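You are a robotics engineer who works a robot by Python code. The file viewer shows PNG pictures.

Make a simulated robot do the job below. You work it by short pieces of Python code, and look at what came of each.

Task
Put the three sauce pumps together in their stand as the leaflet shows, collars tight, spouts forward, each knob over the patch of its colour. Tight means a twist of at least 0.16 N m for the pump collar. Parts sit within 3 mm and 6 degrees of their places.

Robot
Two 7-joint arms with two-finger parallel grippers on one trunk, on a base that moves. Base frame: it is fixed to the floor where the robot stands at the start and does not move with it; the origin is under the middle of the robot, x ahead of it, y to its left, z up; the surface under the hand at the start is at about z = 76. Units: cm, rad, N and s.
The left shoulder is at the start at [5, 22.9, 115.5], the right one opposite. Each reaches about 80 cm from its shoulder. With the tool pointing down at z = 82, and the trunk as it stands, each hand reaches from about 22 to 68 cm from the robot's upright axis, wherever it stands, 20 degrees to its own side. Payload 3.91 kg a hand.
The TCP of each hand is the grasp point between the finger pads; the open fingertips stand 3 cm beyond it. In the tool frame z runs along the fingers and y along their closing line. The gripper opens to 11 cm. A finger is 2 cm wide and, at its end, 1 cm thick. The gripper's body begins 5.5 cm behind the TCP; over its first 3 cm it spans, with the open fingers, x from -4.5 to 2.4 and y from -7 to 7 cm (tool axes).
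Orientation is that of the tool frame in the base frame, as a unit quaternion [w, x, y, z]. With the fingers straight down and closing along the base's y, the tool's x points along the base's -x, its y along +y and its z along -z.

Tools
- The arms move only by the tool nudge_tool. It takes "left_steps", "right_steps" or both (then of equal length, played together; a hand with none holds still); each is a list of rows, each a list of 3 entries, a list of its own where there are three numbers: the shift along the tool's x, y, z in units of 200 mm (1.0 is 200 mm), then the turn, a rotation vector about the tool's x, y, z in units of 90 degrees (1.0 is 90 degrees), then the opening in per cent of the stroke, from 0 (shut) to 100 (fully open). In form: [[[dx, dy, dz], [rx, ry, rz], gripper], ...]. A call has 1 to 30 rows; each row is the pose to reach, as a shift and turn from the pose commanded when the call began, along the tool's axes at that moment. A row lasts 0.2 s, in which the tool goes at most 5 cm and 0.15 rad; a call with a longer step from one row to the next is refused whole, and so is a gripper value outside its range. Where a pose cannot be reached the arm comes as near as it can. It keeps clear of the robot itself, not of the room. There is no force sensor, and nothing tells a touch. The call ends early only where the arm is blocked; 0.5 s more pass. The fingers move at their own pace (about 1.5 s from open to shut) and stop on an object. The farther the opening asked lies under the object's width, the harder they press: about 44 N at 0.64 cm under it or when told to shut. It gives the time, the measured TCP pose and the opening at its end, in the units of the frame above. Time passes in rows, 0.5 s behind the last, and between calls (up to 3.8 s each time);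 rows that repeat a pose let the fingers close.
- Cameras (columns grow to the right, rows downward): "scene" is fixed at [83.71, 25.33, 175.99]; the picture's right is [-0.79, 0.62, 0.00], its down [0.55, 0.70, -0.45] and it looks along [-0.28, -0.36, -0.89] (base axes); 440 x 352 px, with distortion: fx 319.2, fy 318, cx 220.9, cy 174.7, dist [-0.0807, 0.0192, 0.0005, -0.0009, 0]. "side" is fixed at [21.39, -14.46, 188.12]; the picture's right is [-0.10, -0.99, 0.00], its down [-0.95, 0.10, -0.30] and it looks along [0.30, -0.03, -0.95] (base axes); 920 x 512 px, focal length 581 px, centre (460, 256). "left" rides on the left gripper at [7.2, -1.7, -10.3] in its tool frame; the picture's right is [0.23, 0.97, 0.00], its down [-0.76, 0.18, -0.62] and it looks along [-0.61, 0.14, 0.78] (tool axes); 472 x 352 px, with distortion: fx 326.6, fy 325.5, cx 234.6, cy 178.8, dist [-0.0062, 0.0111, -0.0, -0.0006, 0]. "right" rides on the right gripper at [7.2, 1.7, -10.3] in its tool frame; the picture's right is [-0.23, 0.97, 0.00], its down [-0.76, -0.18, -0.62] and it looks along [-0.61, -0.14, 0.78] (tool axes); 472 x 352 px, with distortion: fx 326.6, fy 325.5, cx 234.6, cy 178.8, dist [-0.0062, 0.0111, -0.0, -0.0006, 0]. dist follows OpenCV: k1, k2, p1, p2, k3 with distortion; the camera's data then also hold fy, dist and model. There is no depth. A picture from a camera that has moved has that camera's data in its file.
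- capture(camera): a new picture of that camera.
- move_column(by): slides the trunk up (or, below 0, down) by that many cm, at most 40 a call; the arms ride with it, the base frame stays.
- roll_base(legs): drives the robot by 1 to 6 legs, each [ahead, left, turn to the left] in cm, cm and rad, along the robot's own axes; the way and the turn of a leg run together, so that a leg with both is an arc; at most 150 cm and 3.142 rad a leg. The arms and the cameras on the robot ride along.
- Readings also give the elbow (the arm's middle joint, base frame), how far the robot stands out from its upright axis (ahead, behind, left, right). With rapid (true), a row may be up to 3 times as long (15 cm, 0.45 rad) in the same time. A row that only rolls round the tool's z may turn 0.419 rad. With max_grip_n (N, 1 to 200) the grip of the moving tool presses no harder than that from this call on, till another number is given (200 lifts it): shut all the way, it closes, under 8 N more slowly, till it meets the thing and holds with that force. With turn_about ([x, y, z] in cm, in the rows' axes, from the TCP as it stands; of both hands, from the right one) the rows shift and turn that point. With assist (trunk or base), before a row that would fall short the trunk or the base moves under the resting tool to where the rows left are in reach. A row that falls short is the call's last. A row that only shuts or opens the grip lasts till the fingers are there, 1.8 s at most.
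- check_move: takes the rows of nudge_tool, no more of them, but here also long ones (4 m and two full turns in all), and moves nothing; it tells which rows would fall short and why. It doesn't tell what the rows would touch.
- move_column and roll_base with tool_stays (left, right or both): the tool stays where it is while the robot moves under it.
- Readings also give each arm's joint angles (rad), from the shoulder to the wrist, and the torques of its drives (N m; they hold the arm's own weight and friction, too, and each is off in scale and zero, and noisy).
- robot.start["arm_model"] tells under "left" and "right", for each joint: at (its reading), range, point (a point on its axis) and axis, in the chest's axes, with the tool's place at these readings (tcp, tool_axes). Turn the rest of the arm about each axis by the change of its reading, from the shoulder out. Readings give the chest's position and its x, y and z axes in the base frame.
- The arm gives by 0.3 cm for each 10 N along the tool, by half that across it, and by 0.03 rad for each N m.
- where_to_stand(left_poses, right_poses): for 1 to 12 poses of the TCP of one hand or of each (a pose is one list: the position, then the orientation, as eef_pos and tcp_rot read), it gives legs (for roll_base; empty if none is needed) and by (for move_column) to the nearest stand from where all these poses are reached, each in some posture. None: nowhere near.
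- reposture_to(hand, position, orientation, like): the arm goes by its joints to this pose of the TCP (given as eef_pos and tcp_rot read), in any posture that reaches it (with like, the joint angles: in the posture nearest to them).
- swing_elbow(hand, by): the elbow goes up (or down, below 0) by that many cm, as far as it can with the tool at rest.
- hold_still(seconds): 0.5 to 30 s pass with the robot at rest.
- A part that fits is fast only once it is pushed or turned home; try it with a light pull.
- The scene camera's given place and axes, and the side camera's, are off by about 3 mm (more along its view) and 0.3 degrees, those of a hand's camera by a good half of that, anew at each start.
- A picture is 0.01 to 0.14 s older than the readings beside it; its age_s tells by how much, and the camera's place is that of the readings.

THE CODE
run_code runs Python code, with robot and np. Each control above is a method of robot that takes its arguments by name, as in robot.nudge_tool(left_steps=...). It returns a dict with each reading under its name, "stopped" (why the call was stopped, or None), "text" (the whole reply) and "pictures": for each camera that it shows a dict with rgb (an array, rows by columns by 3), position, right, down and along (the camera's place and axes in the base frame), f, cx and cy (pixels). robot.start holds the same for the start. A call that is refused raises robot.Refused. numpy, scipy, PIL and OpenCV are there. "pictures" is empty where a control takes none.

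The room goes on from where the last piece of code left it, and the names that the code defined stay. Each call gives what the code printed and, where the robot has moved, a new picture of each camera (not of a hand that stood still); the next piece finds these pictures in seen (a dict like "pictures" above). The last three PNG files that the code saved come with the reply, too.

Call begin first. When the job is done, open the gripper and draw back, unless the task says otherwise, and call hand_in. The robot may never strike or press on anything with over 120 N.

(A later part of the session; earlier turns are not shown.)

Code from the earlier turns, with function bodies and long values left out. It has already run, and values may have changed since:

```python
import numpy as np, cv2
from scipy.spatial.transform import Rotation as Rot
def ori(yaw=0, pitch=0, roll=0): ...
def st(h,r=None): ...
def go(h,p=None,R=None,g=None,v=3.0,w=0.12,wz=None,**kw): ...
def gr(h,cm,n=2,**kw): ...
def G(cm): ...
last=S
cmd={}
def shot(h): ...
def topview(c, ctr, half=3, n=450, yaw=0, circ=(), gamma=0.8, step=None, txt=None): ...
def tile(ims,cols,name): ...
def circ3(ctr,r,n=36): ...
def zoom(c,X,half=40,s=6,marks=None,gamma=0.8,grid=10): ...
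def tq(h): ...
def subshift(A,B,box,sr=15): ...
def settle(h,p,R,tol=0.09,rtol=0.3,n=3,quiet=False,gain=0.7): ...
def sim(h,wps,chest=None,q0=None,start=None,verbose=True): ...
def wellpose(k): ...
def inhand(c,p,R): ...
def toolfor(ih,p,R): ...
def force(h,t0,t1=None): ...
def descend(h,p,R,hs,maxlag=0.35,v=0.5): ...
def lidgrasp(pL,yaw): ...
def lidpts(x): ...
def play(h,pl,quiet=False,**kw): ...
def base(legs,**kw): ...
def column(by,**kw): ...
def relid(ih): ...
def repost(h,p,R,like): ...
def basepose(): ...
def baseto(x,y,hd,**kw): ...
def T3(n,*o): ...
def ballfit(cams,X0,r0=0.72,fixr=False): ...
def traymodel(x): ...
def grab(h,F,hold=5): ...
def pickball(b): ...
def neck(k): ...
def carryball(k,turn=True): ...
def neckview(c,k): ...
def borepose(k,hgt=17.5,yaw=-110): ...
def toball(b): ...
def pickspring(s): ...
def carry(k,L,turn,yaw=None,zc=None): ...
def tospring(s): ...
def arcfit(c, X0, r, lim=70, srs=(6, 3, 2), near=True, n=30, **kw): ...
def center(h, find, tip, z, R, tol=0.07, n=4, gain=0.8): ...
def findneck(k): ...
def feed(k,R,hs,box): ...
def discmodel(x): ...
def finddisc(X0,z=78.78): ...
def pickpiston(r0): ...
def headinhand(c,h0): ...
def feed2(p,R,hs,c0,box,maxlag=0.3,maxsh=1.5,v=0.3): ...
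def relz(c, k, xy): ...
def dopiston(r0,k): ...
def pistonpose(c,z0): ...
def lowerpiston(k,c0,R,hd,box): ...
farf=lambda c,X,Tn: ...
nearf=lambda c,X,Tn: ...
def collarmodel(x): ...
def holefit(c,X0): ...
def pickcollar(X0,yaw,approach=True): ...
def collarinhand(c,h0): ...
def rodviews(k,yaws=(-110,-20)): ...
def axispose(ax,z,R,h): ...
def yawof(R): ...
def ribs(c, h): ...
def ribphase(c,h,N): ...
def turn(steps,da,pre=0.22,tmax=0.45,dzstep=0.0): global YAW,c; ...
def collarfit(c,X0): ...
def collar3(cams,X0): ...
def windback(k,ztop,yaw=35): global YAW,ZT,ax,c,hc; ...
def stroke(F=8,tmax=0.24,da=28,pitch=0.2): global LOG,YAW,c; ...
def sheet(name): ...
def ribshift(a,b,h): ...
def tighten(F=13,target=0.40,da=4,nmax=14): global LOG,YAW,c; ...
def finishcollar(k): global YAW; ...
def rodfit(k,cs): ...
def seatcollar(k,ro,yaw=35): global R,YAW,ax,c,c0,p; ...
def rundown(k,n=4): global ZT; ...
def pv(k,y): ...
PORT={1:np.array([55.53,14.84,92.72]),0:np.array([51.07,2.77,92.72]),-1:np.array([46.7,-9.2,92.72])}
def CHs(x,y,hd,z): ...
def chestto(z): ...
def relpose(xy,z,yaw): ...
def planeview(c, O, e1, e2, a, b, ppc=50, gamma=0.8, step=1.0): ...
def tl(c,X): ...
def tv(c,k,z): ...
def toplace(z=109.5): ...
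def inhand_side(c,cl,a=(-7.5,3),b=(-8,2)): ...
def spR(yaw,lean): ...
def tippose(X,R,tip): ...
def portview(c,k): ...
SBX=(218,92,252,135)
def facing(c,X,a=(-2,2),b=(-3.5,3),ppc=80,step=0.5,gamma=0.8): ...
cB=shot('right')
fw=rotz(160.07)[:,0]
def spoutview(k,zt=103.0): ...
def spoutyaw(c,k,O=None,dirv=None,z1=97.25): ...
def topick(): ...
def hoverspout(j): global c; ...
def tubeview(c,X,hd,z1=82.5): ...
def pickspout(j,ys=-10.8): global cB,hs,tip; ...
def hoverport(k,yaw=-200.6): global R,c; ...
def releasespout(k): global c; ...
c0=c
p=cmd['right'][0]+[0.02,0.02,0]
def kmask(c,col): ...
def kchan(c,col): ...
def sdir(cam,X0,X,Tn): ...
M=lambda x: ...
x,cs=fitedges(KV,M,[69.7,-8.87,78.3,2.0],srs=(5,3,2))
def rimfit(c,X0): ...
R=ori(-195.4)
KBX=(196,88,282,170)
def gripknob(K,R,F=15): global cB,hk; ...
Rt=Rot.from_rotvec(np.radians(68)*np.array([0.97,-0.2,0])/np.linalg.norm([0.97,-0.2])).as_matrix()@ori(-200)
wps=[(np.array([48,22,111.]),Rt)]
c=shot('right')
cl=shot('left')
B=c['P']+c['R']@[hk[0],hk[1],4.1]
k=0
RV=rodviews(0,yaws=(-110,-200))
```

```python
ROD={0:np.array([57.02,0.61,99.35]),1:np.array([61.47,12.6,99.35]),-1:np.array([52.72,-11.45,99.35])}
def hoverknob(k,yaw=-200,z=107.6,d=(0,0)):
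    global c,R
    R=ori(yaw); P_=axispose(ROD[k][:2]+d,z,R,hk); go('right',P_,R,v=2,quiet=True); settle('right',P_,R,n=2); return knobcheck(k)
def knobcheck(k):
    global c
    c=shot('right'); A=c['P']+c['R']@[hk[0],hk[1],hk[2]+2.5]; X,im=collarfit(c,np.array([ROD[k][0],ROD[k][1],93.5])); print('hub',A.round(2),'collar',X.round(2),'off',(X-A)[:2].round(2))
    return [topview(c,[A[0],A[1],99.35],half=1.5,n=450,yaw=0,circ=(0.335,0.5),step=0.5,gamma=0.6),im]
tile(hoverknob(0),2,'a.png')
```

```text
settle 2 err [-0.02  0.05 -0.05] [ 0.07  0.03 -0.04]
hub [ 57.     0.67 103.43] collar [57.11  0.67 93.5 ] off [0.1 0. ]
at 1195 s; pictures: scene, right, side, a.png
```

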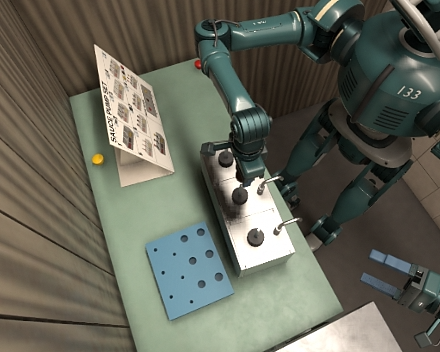

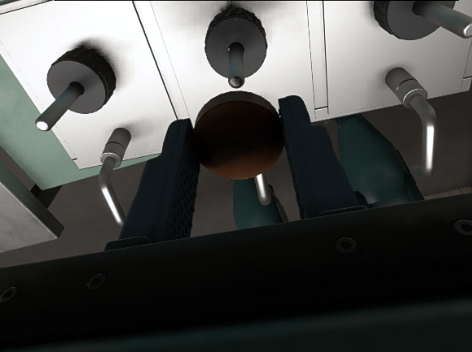

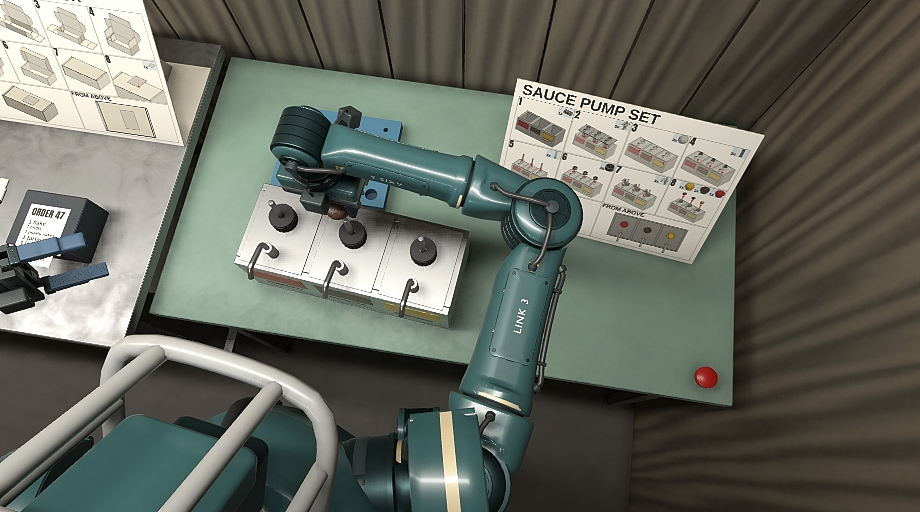

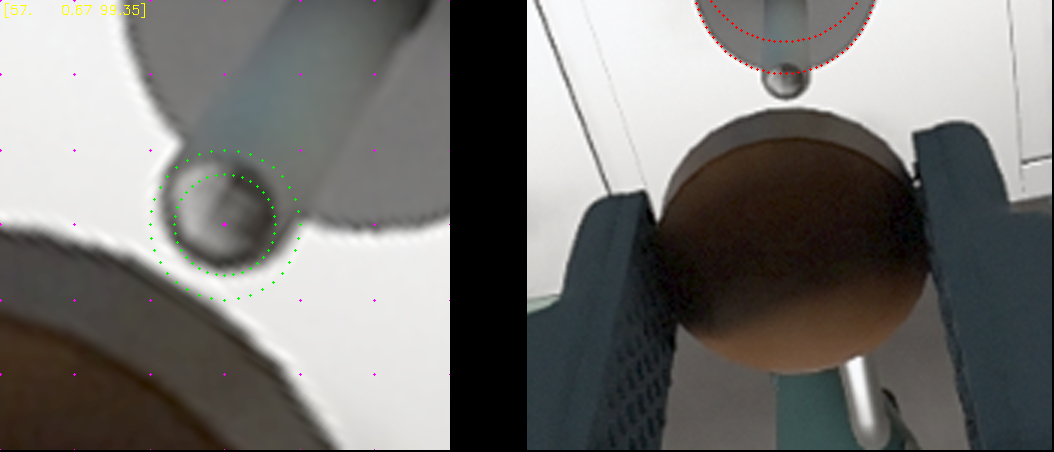

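```python
def findcollar(k): 
    def f(c):
        X,im=collarfit(c,np.array([ROD[k][0],ROD[k][1],93.5])); return X,0.1
    return f
def putknob(k,d,hs_=(0.3,0,-0.3,-0.6,-0.9,-1.2,-1.5,-1.8,-2.1)):
    global c0,c,p,cs,zk
    zk=99.35+hk[2]+2.5
    p=cmd['right'][0]+[d[0],d[1],0]; p[2]=zk+0.8; go('right',p,R,v=1,quiet=True)
    c0,X=center('right',findcollar(k),[hk[0],hk[1],hk[2]+2.5],zk+0.8,R,tol=0.06,n=3)
    p=cmd['right'][0].copy(); p[2]=zk
    cs=feed2(p,R,hs_,c0,KBX,maxlag=0.25,maxsh=1.5); c=cs[-1]; print('depth',round(zk-c['P'][2],2))
    cl=shot('left')
    tile([zoom(x,x['P']+x['R']@[0,0,4],half=70,s=3,gamma=0.6,grid=0) for x in (c0,c)]+[facing(cl,ROD[k],a=(-3,3),b=(-4,3),ppc=60,gamma=0.7)],3,'a.png')
putknob(0,(0.09,0.02))
```

```text
centre 0 off [-0.    0.06 -0.05] fit 0.1 rot [-0.1 -0.   0. ]
+0.30 z 103.86 err [ 0.03 -0.08  0.1 ] F [0.2 0.4 0. ] shift [-0.   0.2] gap 3.88
+0.00 z 103.58 err [ 0.01 -0.17  0.12] F [-0.1 -0.   0.4] shift [-0.1  0.2] gap 3.88
-0.30 z 103.30 err [ 0.07 -0.07  0.14] F [ 0.5 -0.2 -0.4] shift [-0.1  0.2] gap 3.88
-0.60 z 103.04 err [ 0.13 -0.22  0.18] F [ 0.6 -0.   0.9] shift [-0.1  0.2] gap 3.88
-0.90 z 102.78 err [ 0.1  -0.07  0.22] F [ 0.3 -0.3  0.8] shift [-0.1  0.2] gap 3.88
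-1.20 z 102.46 err [-0.05 -0.14  0.2 ] F [ 0.6 -0.7 -0.8] shift [-0.1  0.2] gap 3.88
-1.50 z 102.39 err [-0.03 -0.03  0.43] F [ 0.2 -0.3  2.2] shift [-0.1  0.2] gap 3.88
depth 1.07
at 1200 s; pictures: scene, right, side, a.png
```

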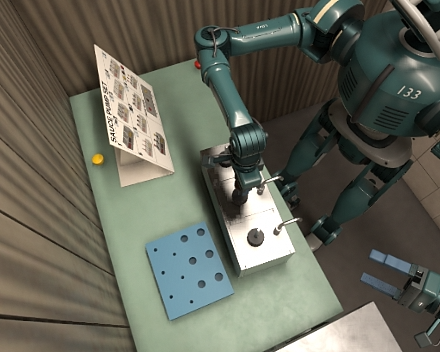

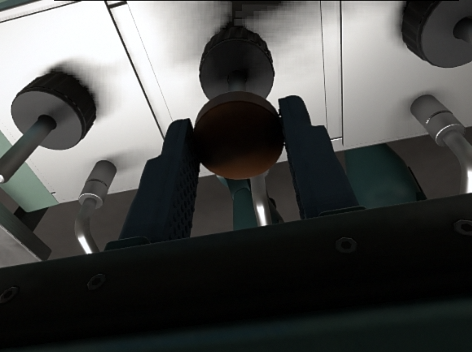

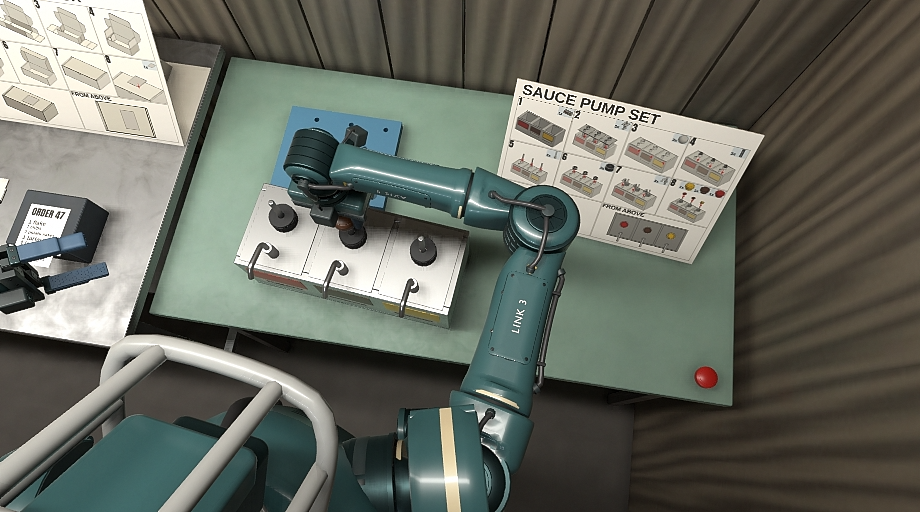

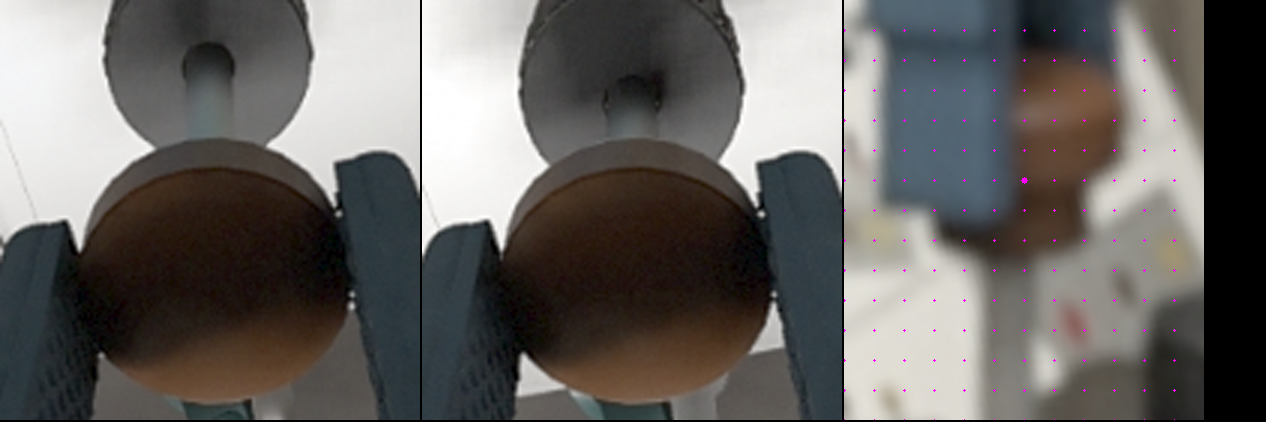

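```python
gr('right',0,n=3,max_grip_n=25,quiet=True); print(last['right_finger_gap'])
cs2=feed2(p,R,[-1.65,-1.8,-1.95,-2.1,-2.25],c0,KBX,maxlag=0.95,maxsh=2.0); c=cs2[-1]; print('depth',round(zk-c['P'][2],2))
cl=shot('left')
tile([zoom(x,x['P']+x['R']@[0,0,4],half=70,s=3,gamma=0.6,grid=0) for x in (cs[-1],c)]+[facing(cl,ROD[k],a=(-3,3),b=(-4,3),ppc=60,gamma=0.7)],3,'a.png')
```

```text
3.88
-1.65 z 102.35 err [-0.07 -0.08  0.53] F [ 0.8 -0.3  5.6] shift [-0.2  0.2] gap 3.88
-1.80 z 102.37 err [-0.04 -0.03  0.7 ] F [0.2 0.5 8.7] shift [-0.2  0.2] gap 3.88
-1.95 z 102.36 err [-0.06 -0.03  0.85] F [-0.1  0.3 11.2] shift [-0.2  0.2] gap 3.88
-2.10 z 102.44 err [-0.02 -0.03  1.08] F [ 0.9  0.1 15. ] shift [-0.2  0.2] gap 3.88
depth 1.02
at 1202 s; pictures: scene, side, a.png
```

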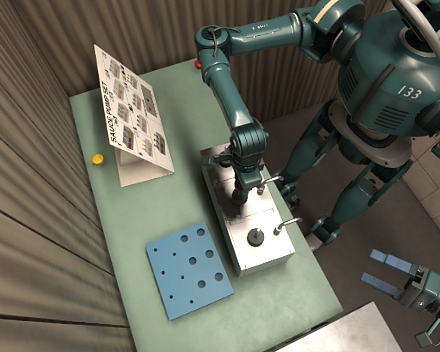

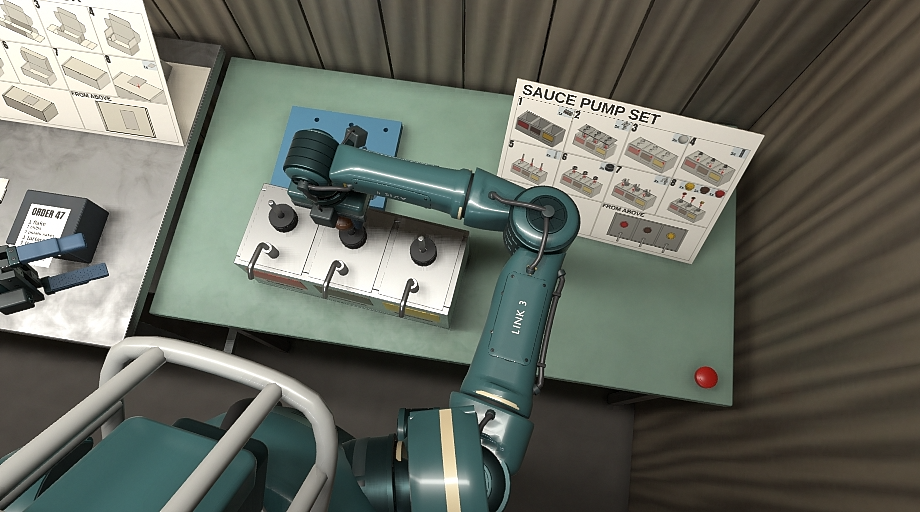

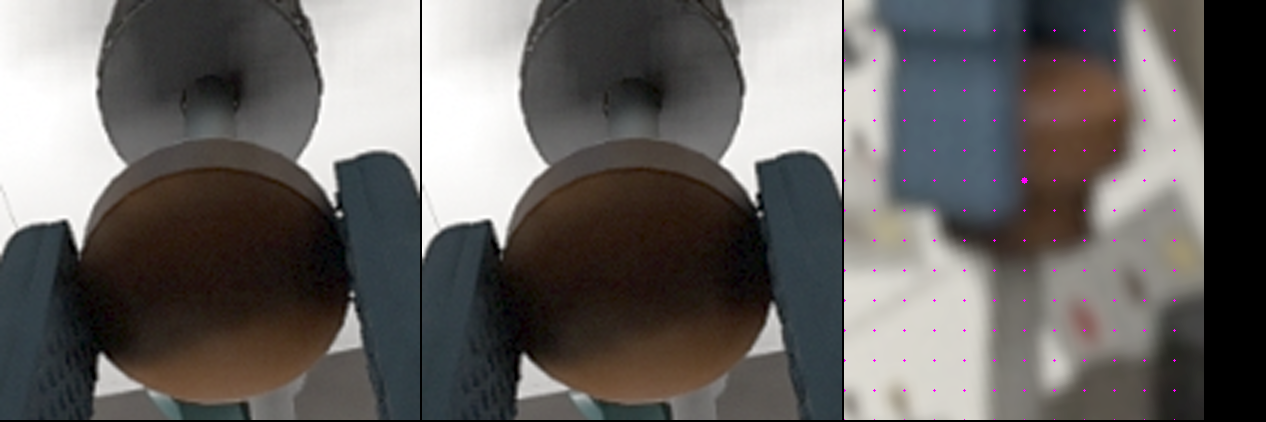

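```python
gr('right',0,n=3,max_grip_n=32,quiet=True)
cs3=feed2(p,R,[-2.25,-2.4,-2.55,-2.7],c0,KBX,maxlag=1.65,maxsh=2.0); c=cs3[-1]; print('depth',round(zk-c['P'][2],2))
robot.hold_still(seconds=0.5)
go('right',p+[0,0,-1.3],R,v=0.4,quiet=True); cU=shot('right'); t0=tq('right'); st('right'); cs4=[]; cls=[shot('left')]
for dz in (-1.0,-0.7,-0.4):
    go('right',p+[0,0,dz],R,v=0.2,quiet=True); x=shot('right'); cs4.append(x); cls.append(shot('left'))
    print(dz,'z',x['P'][2].round(2),'err',(x['P']-cmd['right'][0]).round(2),'F',force('right',t0).round(1),'shift',subshift(c0,x,KBX).round(1))
tile([zoom(x,[ROD[k][0],ROD[k][1],94.5],half=30,s=7,gamma=0.5,grid=0) for x in [cU]+cs4]+[facing(cl,ROD[k],a=(-3,3),b=(-4,3),ppc=60,gamma=0.7) for cl in cls],4,'a.png')
```

```text
-2.25 z 102.43 err [ 0.01 -0.03  1.22] F [-0.4 -0.6  4.8] shift [-0.2  0.2] gap 3.88
-2.40 z 102.43 err [-0.   -0.01  1.37] F [-1.1 -1.3  8.5] shift [-0.2  0.2] gap 3.88
-2.55 z 102.43 err [-0.02 -0.06  1.52] F [-0.7  0.1  9.1] shift [-0.2  0.2] gap 3.88
-2.70 z 102.29 err [0.02 0.06 1.53] F [-0.7 -1.2 12.8] shift [-0.2  0.3] gap 3.88
depth 1.17
right t 1206.4 p [ 57.18   0.56 102.39] err [ 0.04 -0.04  0.23] rerr [-0.  -0.2 -0. ] gap 3.88 q [1.524, 0.476, -1.511, 1.716, -1.611, 1.614, 1.59] 
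-1.0 z 102.56 err [-0.01 -0.05  0.1 ] F [ 0.  -1.5 -2.7] shift [-0.2  0.3]
-0.7 z 102.92 err [ 0.12 -0.09  0.15] F [-0.7 -0.8 -3.3] shift [-0.1  0.2]
-0.4 z 103.27 err [ 0.09 -0.06  0.2 ] F [-0.8 -0.2 -2.6] shift [-0.1  0.2]
at 1209 s; pictures: scene, right, side, a.png
```

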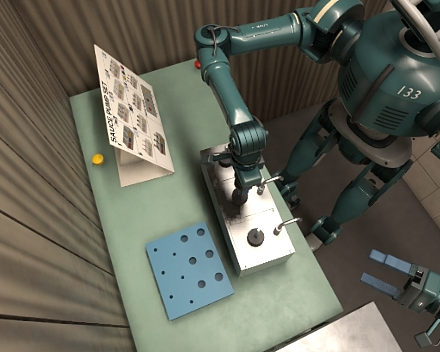

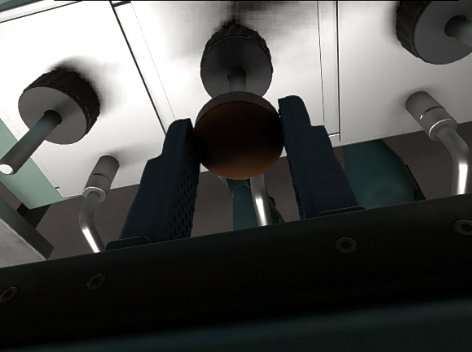

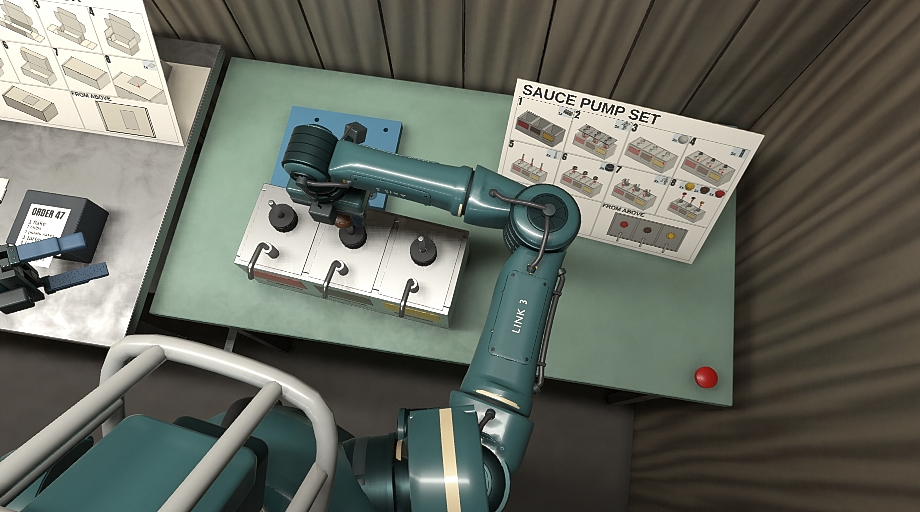

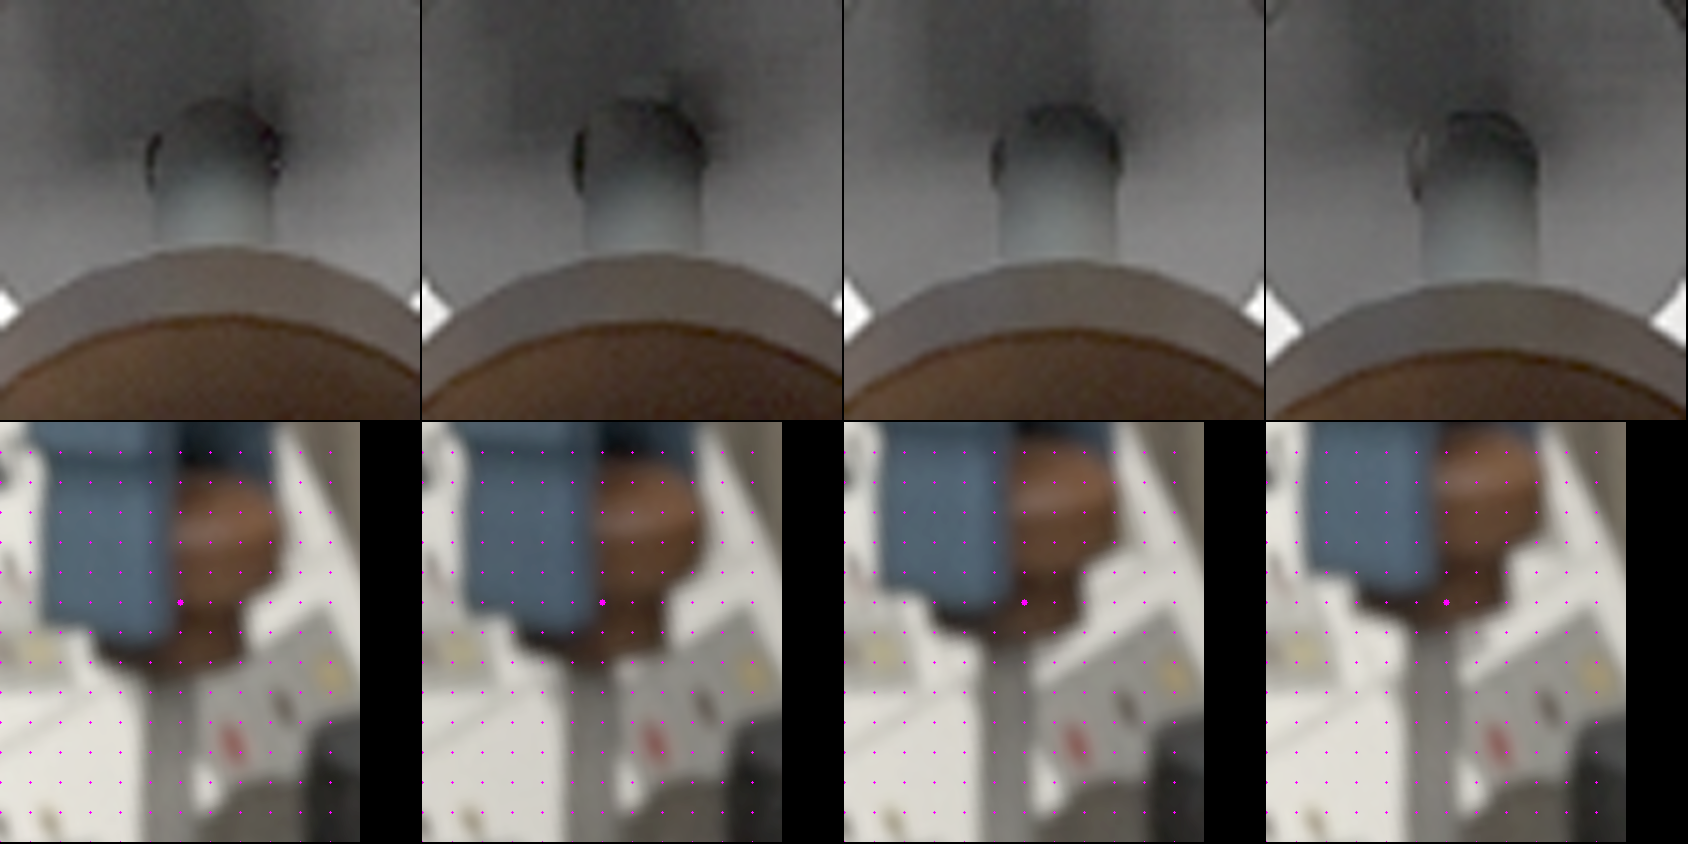

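```python
cls=[]; cs5=[]
for dz in (-0.1,0.2,0.5,0.8):
    go('right',p+[0,0,dz],R,v=0.2,quiet=True); x=shot('right'); cs5.append(x); cls.append(shot('left')); F=force('right',t0)
    print(dz,'z',x['P'][2].round(2),'err',(x['P']-cmd['right'][0]).round(2),'F',F.round(1),'shift',subshift(c0,x,KBX).round(1))
    if F[2]<-6: break
tile([zoom(x,[ROD[k][0],ROD[k][1],94.5],half=30,s=7,gamma=0.5,grid=0) for x in cs5]+[facing(cl,ROD[k],a=(-3,3),b=(-3,4),ppc=60,gamma=0.7,step=0) for cl in cls],len(cls),'a.png')
```

```text
-0.1 z 103.48 err [-0.03 -0.11  0.12] F [-0.9 -0.8 -2.4] shift [-0.1  0.3]
0.2 z 103.78 err [ 0.06 -0.01  0.11] F [-1.1 -1.6 -3.5] shift [-0.1  0.3]
0.5 z 104.0 err [-0.01 -0.19  0.04] F [-1.  -1.  -3.6] shift [-0.1  0.3]
0.8 z 104.35 err [-0.    0.    0.08] F [-0.2 -2.  -2.8] shift [-0.1  0.1]
at 1212 s; pictures: scene, right, side, a.png
```

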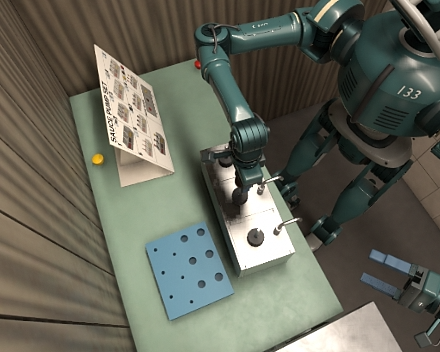

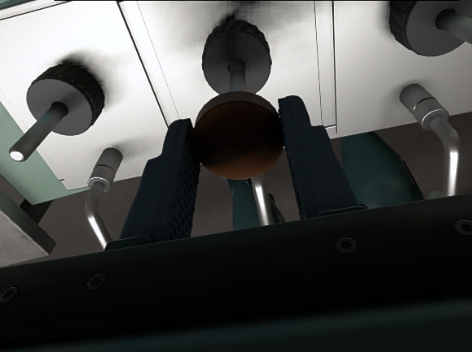

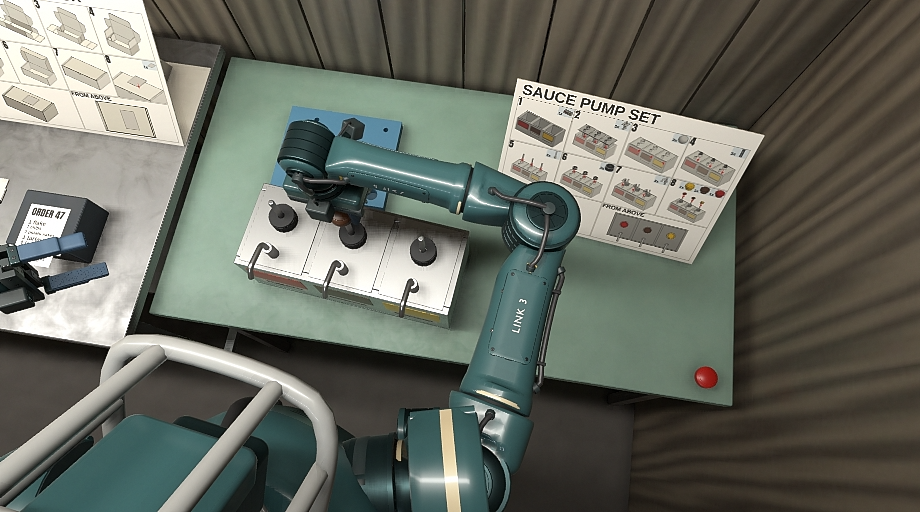

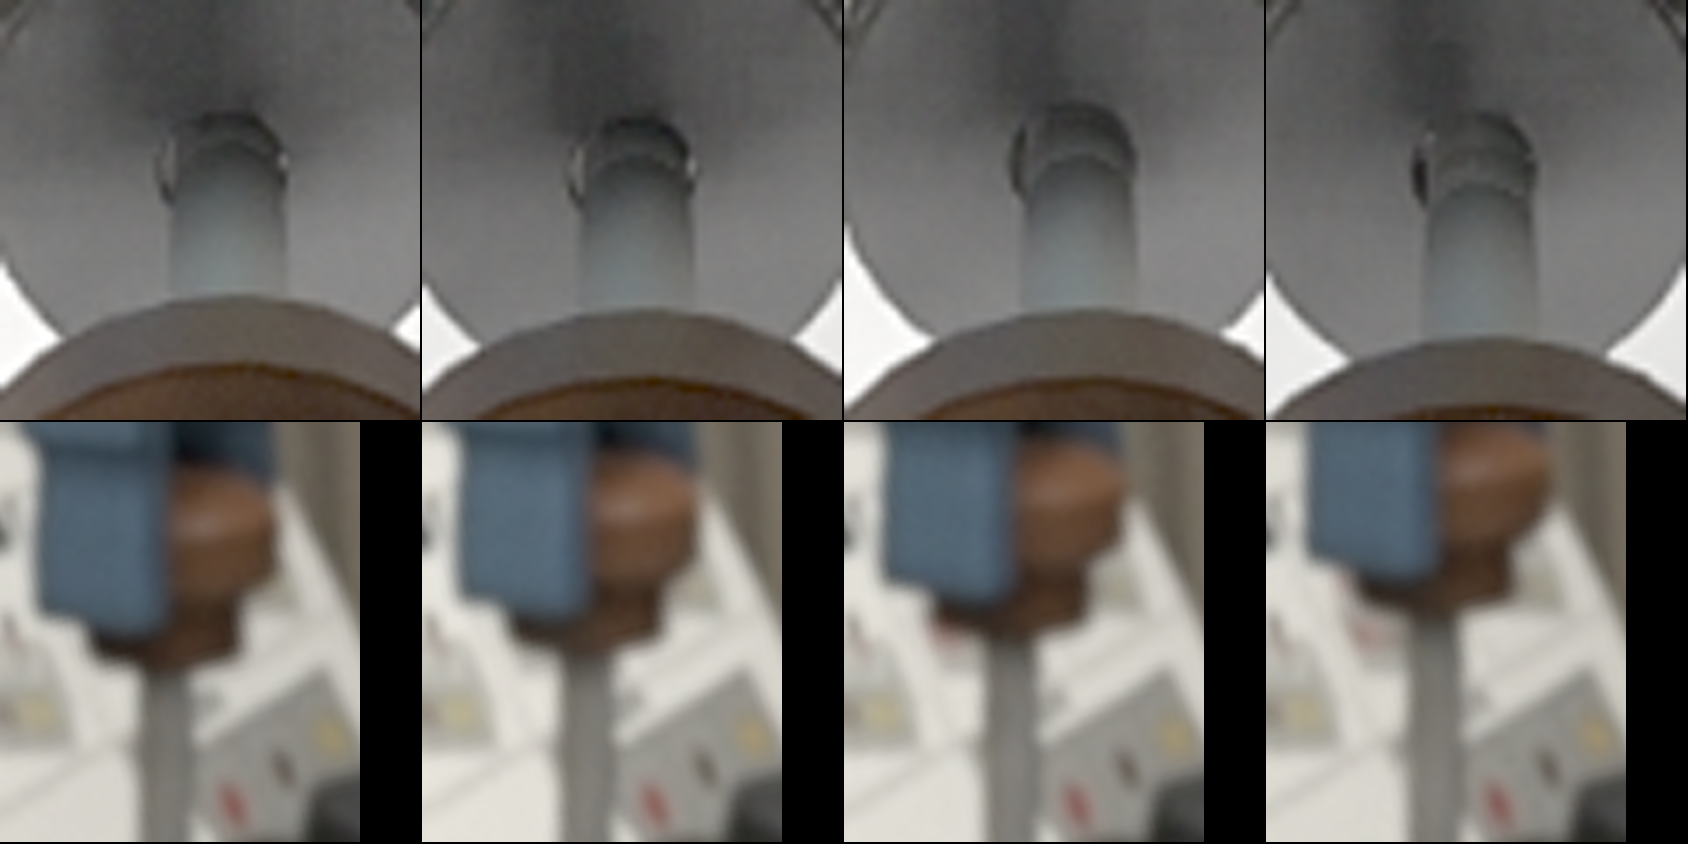

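```python
cs6=feed2(p,R,[0.2,-0.4,-0.9,-1.2,-1.4,-1.55],c0,KBX,maxlag=0.42,maxsh=1.5); c=cs6[-1]; print('depth',round(zk-c['P'][2],2))
def releaseknob(k):
    global c
    go('right',[cmd['right'][0][0],cmd['right'][0][1],c['P'][2]-0.15],R,v=0.3,quiet=True); cA=shot('right')
    gr('right',4.6,n=3,quiet=True); gr('right',6.5,n=3,quiet=True); cC=shot('right'); assert cC['gap']>6
    go('right',cmd['right'][0]+[0,0,6],None,v=1.5,quiet=True); c=shot('right'); cl=shot('left')
    tile([zoom(x,x['P']+x['R']@[0,0,3],half=70,s=3,gamma=0.6,grid=0) for x in (cA,cC)]+[facing(cl,ROD[k],a=(-3,3),b=(-4,3),ppc=60,gamma=0.7)],3,'a.png')
if zk-c['P'][2]>0.95: releaseknob(0)
st('right')
```

```text
+0.20 z 103.78 err [ 0.07 -0.16  0.12] F [-0.6  1.6  1.2] shift [-0.1  0.3] gap 3.88
-0.40 z 103.22 err [-0.05 -0.14  0.16] F [0.1 2.7 1.6] shift [-0.1  0.2] gap 3.88
-0.90 z 102.73 err [-0.05 -0.15  0.16] F [1.  3.8 2.4] shift [-0.2  0.3] gap 3.88
-1.20 z 102.53 err [ 0.02 -0.07  0.26] F [-0.8  1.4  3.4] shift [-0.2  0.3] gap 3.88
-1.40 z 102.39 err [ 0.02 -0.11  0.32] F [-1.   0.8  5.6] shift [-0.2  0.3] gap 3.88
-1.55 z 102.38 err [ 0.03 -0.1   0.47] F [-1. -0.  7.] shift [-0.2  0.3] gap 3.88
depth 1.08
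right t 1219.1 p [ 57.01   0.55 108.28] err [-0.13 -0.05  0.05] rerr [-0.1  0.   0.1] gap 6.45 q [1.616, 0.461, -1.44, 1.693, -1.513, 1.719, 1.59]
at 1219 s; pictures: scene, right, side, a.png
```

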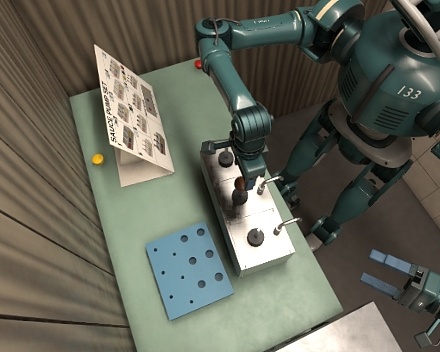

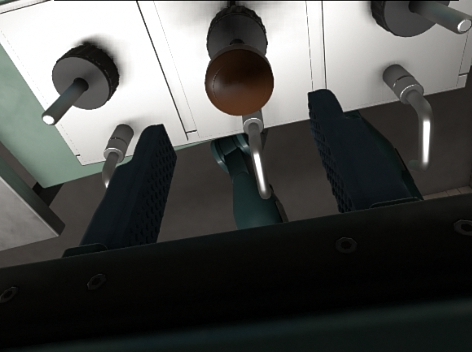

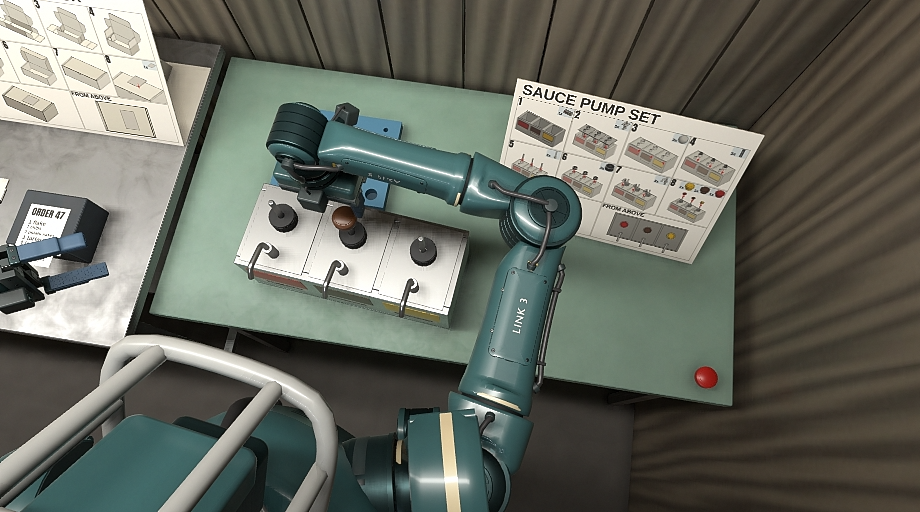

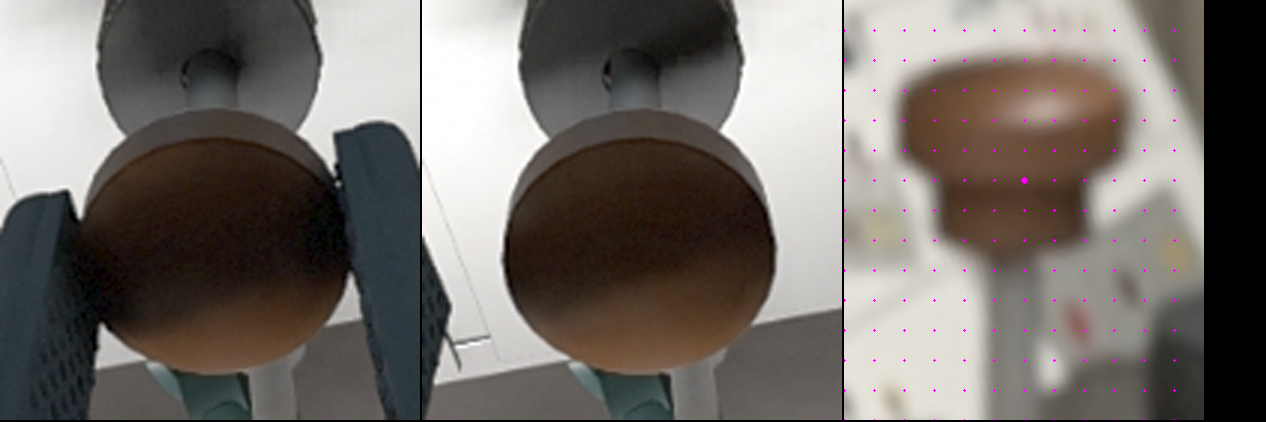

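```python
k=1; PORT[1][:2]=[55.48,14.9]
R=ori(-200.6); pg=PORT[1]*[1,1,0]+0.72*fw+[0,0,97.78]
go('right',[pg[0],pg[1],108],R,g=G(3.2),v=2.5,quiet=True); gr('right',3.2,n=6,quiet=True); print(last['right_finger_gap'])
go('right',pg+[0,0,4.2],R,v=1.5,quiet=True); settle('right',pg+[0,0,4.2],R,n=1)
findp=lambda c: arcfit(c,[PORT[k][0],PORT[k][1],90.19],0.88,lim=60)
go('right',pg+[0,0,1],R,v=1,quiet=True); go('right',pg,R,v=0.5,quiet=True)
cA,X=center('right',findp,[0.72,-0.03,7.6],97.78,R,tol=0.06,n=3)
grab('right',20,hold=5); cB=shot('right'); st('right'); print(tl(cB,findp(cB)[0]))
tile([zoom(x,x['P']+x['R']@[0.6,0,4.5],half=55,s=5,gamma=0.6,grid=0,marks=np.vstack([(circ3([0.6,-0.03,z],r,18)@x['R'].T+x['P']) for z,r in ((3.3,0.9),)])) for x in (cA,cB)],2,'a.png')
```

```text
3.16
settle 1 err [0.07 0.02 0.08] [ 0.13 -0.17  0.07]
  centre 0 off [0.   0.01 0.14] fit 0.15 rot [-0.1  0.   0. ]
gap 0.9
right t 1228.5 p [54.79 15.08 97.66] err [-0.01 -0.07 -0.12] rerr [-0.  -0.1 -0. ] gap 0.9 q [1.466, 0.045, -1.593, 1.442, -1.672, 1.529, 1.759] 
[0.681 0.017 7.524]
at 1229 s; pictures: scene, right, side, a.png
```

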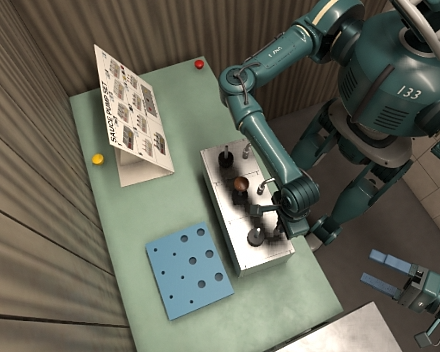

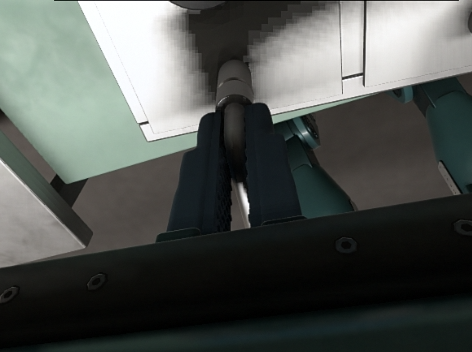

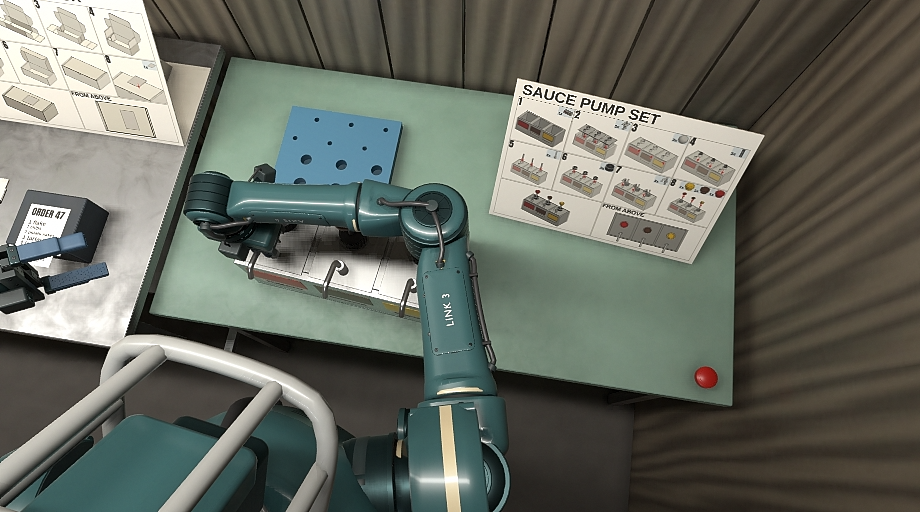

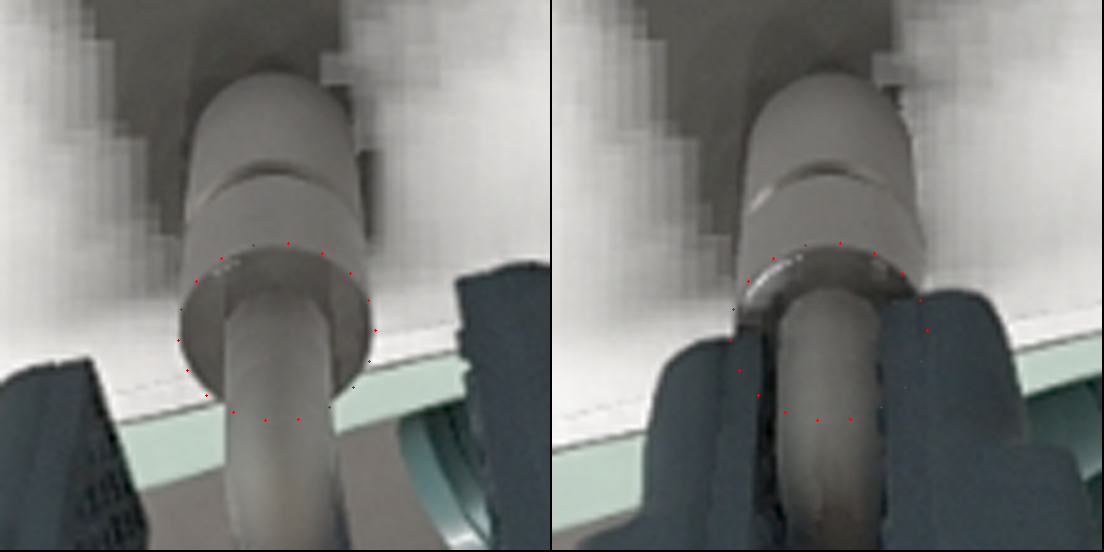

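```python
piv=np.array([0.66,0,5.6]); Pv=cmd['right'][0]+cmd['right'][1]@piv; R=spR(-200.6,3.2); p=Pv-R@piv
go('right',p+[0,0,0.1],R,v=0.2,w=0.02,quiet=True); gr('right',0,n=3,max_grip_n=42,quiet=True); c0=shot('right'); t0=tq('right'); st('right')
csP=[]
for dz in (-0.2,-0.5,-0.9,-1.3,-1.6,-1.9,-2.1):
    go('right',p+[0,0,dz],R,v=0.25,quiet=True); x=shot('right'); csP.append(x); F=force('right',t0)
    print(dz,'z',x['P'][2].round(2),'err',(x['P']-cmd['right'][0]).round(2),'F',F.round(1),'shift',subshift(c0,x,SBX).round(1),x['gap'])
    if F[2]>48: break
robot.hold_still(seconds=1.0); zs=x['P'][2]-p[2]
cs3=[]
for dz in (-0.8,-0.2,0.1,0.3,0.45):
    go('right',p+[0,0,zs+dz],R,v=0.25,quiet=True); x=shot('right'); cs3.append(x)
    print(dz,'z',x['P'][2].round(2),'err',(x['P']-cmd['right'][0]).round(2),'F',force('right',t0).round(1),'shift',subshift(c0,x,SBX).round(1),'port shift',subshift(csP[-1],x,(215,52,253,76)).round(2))
go('right',p+[0,0,zs-0.2],R,v=0.2,quiet=True); c=shot('right'); st('right')
tile([zoom(x,x['P']+x['R']@[0.6,0,5.5],half=45,s=3.3,gamma=0.6,grid=0) for x in [c0,csP[-1],cs3[1],cs3[-2],cs3[-1],c]],6,'a.png')
```

```text
right t 1230.2 p [55.28 15.18 97.86] err [ 0.18  0.14 -0.05] rerr [-0.1  0.1 -0. ] gap 0.9 q [1.457, 0.045, -1.573, 1.398, -1.627, 1.539, 1.71] 
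-0.2 z 97.75 err [0.02 0.06 0.14] F [ 0.3 -0.4  1.2] shift [ 0. -0.] 0.9
-0.5 z 97.71 err [0.02 0.06 0.4 ] F [ 1.9 -0.2  7.7] shift [-0. -0.] 0.9
-0.9 z 97.71 err [0.02 0.05 0.8 ] F [ 0.8 -1.  18.7] shift [ 0. -0.] 0.9
-1.3 z 97.71 err [-0.02  0.07  1.2 ] F [ 0.2 -1.9 28.9] shift [-0. -0.] 0.9
-1.6 z 97.61 err [-0.05  0.09  1.41] F [ 0.  -2.4 31.7] shift [0.1 0.2] 0.88
-1.9 z 97.61 err [-0.06  0.09  1.7 ] F [-0.3 -3.4 39.5] shift [0.1 0.2] 0.88
-2.1 z 97.61 err [-0.07  0.09  1.91] F [-0.6 -4.2 44.6] shift [0.1 0.2] 0.88
-0.8 z 97.58 err [-0.01  0.08  0.77] F [-0.9 -0.8 18.5] shift [0.1 0.2] port shift [-0.22  0.06]
-0.2 z 97.64 err [-0.09  0.1   0.23] F [-0.5  0.3  5. ] shift [0.1 0.2] port shift [-0.47  0.28]
0.1 z 97.53 err [-0.08 -0.01 -0.18] F [ 0.6  0.4 -0.2] shift [0.  0.2] port shift [-2.17 -0.03]
0.3 z 97.95 err [-0.09 -0.05  0.04] F [ 0.2  0.7 -0.7] shift [0.  0.2] port shift [-1.87 -2.5 ]
0.45 z 98.04 err [-0.11 -0.01 -0.02] F [ 0.3  0.5 -1.6] shift [-0.   0.2] port shift [-1.9 -3.1]
right t 1240.7 p [55.06 15.15 97.51] err [-0.04  0.11  0.1 ] rerr [-0.2 -0.3  0.1] gap 0.87 q [1.452, 0.047, -1.576, 1.403, -1.634, 1.532, 1.716]
at 1241 s; pictures: scene, right, side, a.png
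```

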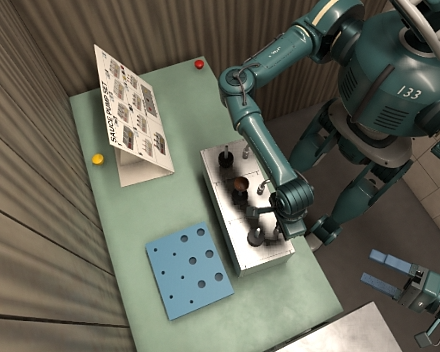

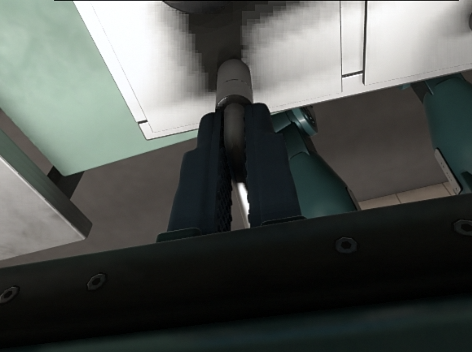

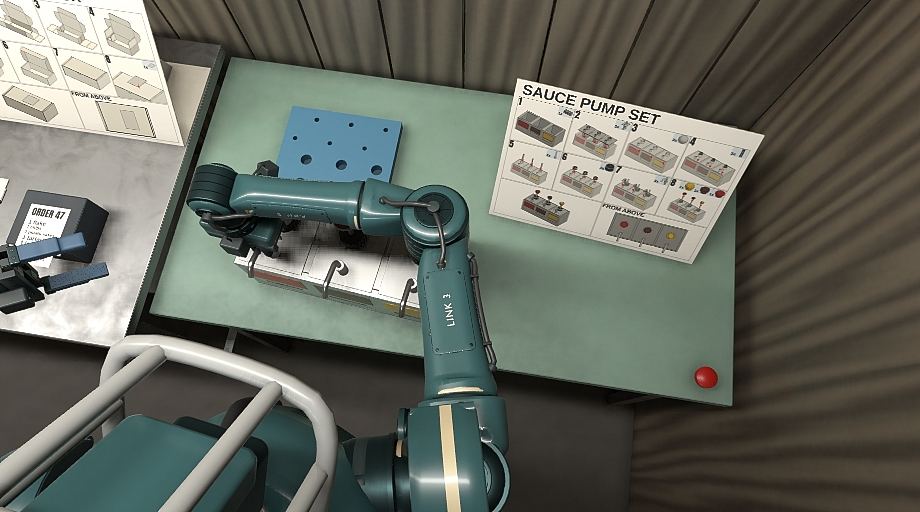

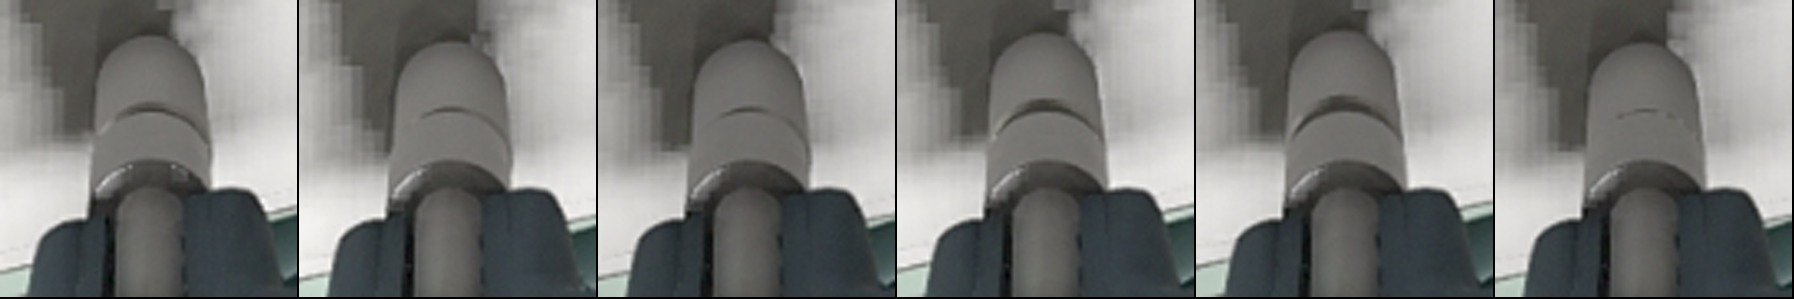

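```python
gr('right',0,n=2,max_grip_n=15,quiet=True); releasespout(1); go('right',[cmd['right'][0][0],cmd['right'][0][1],108.5],None,v=2,quiet=True); st('right')
```

```text
[-0.23  7.1   0.59]
right t 1248.5 p [ 53.14  17.3  108.59] err [-0.1  -0.22  0.09] rerr [ 0.1 -0.2 -0. ] gap 9.0 q [1.642, -0.023, -1.456, 1.428, -1.52, 1.691, 1.81]
at 1248 s; pictures: scene, right, side, a.png
```

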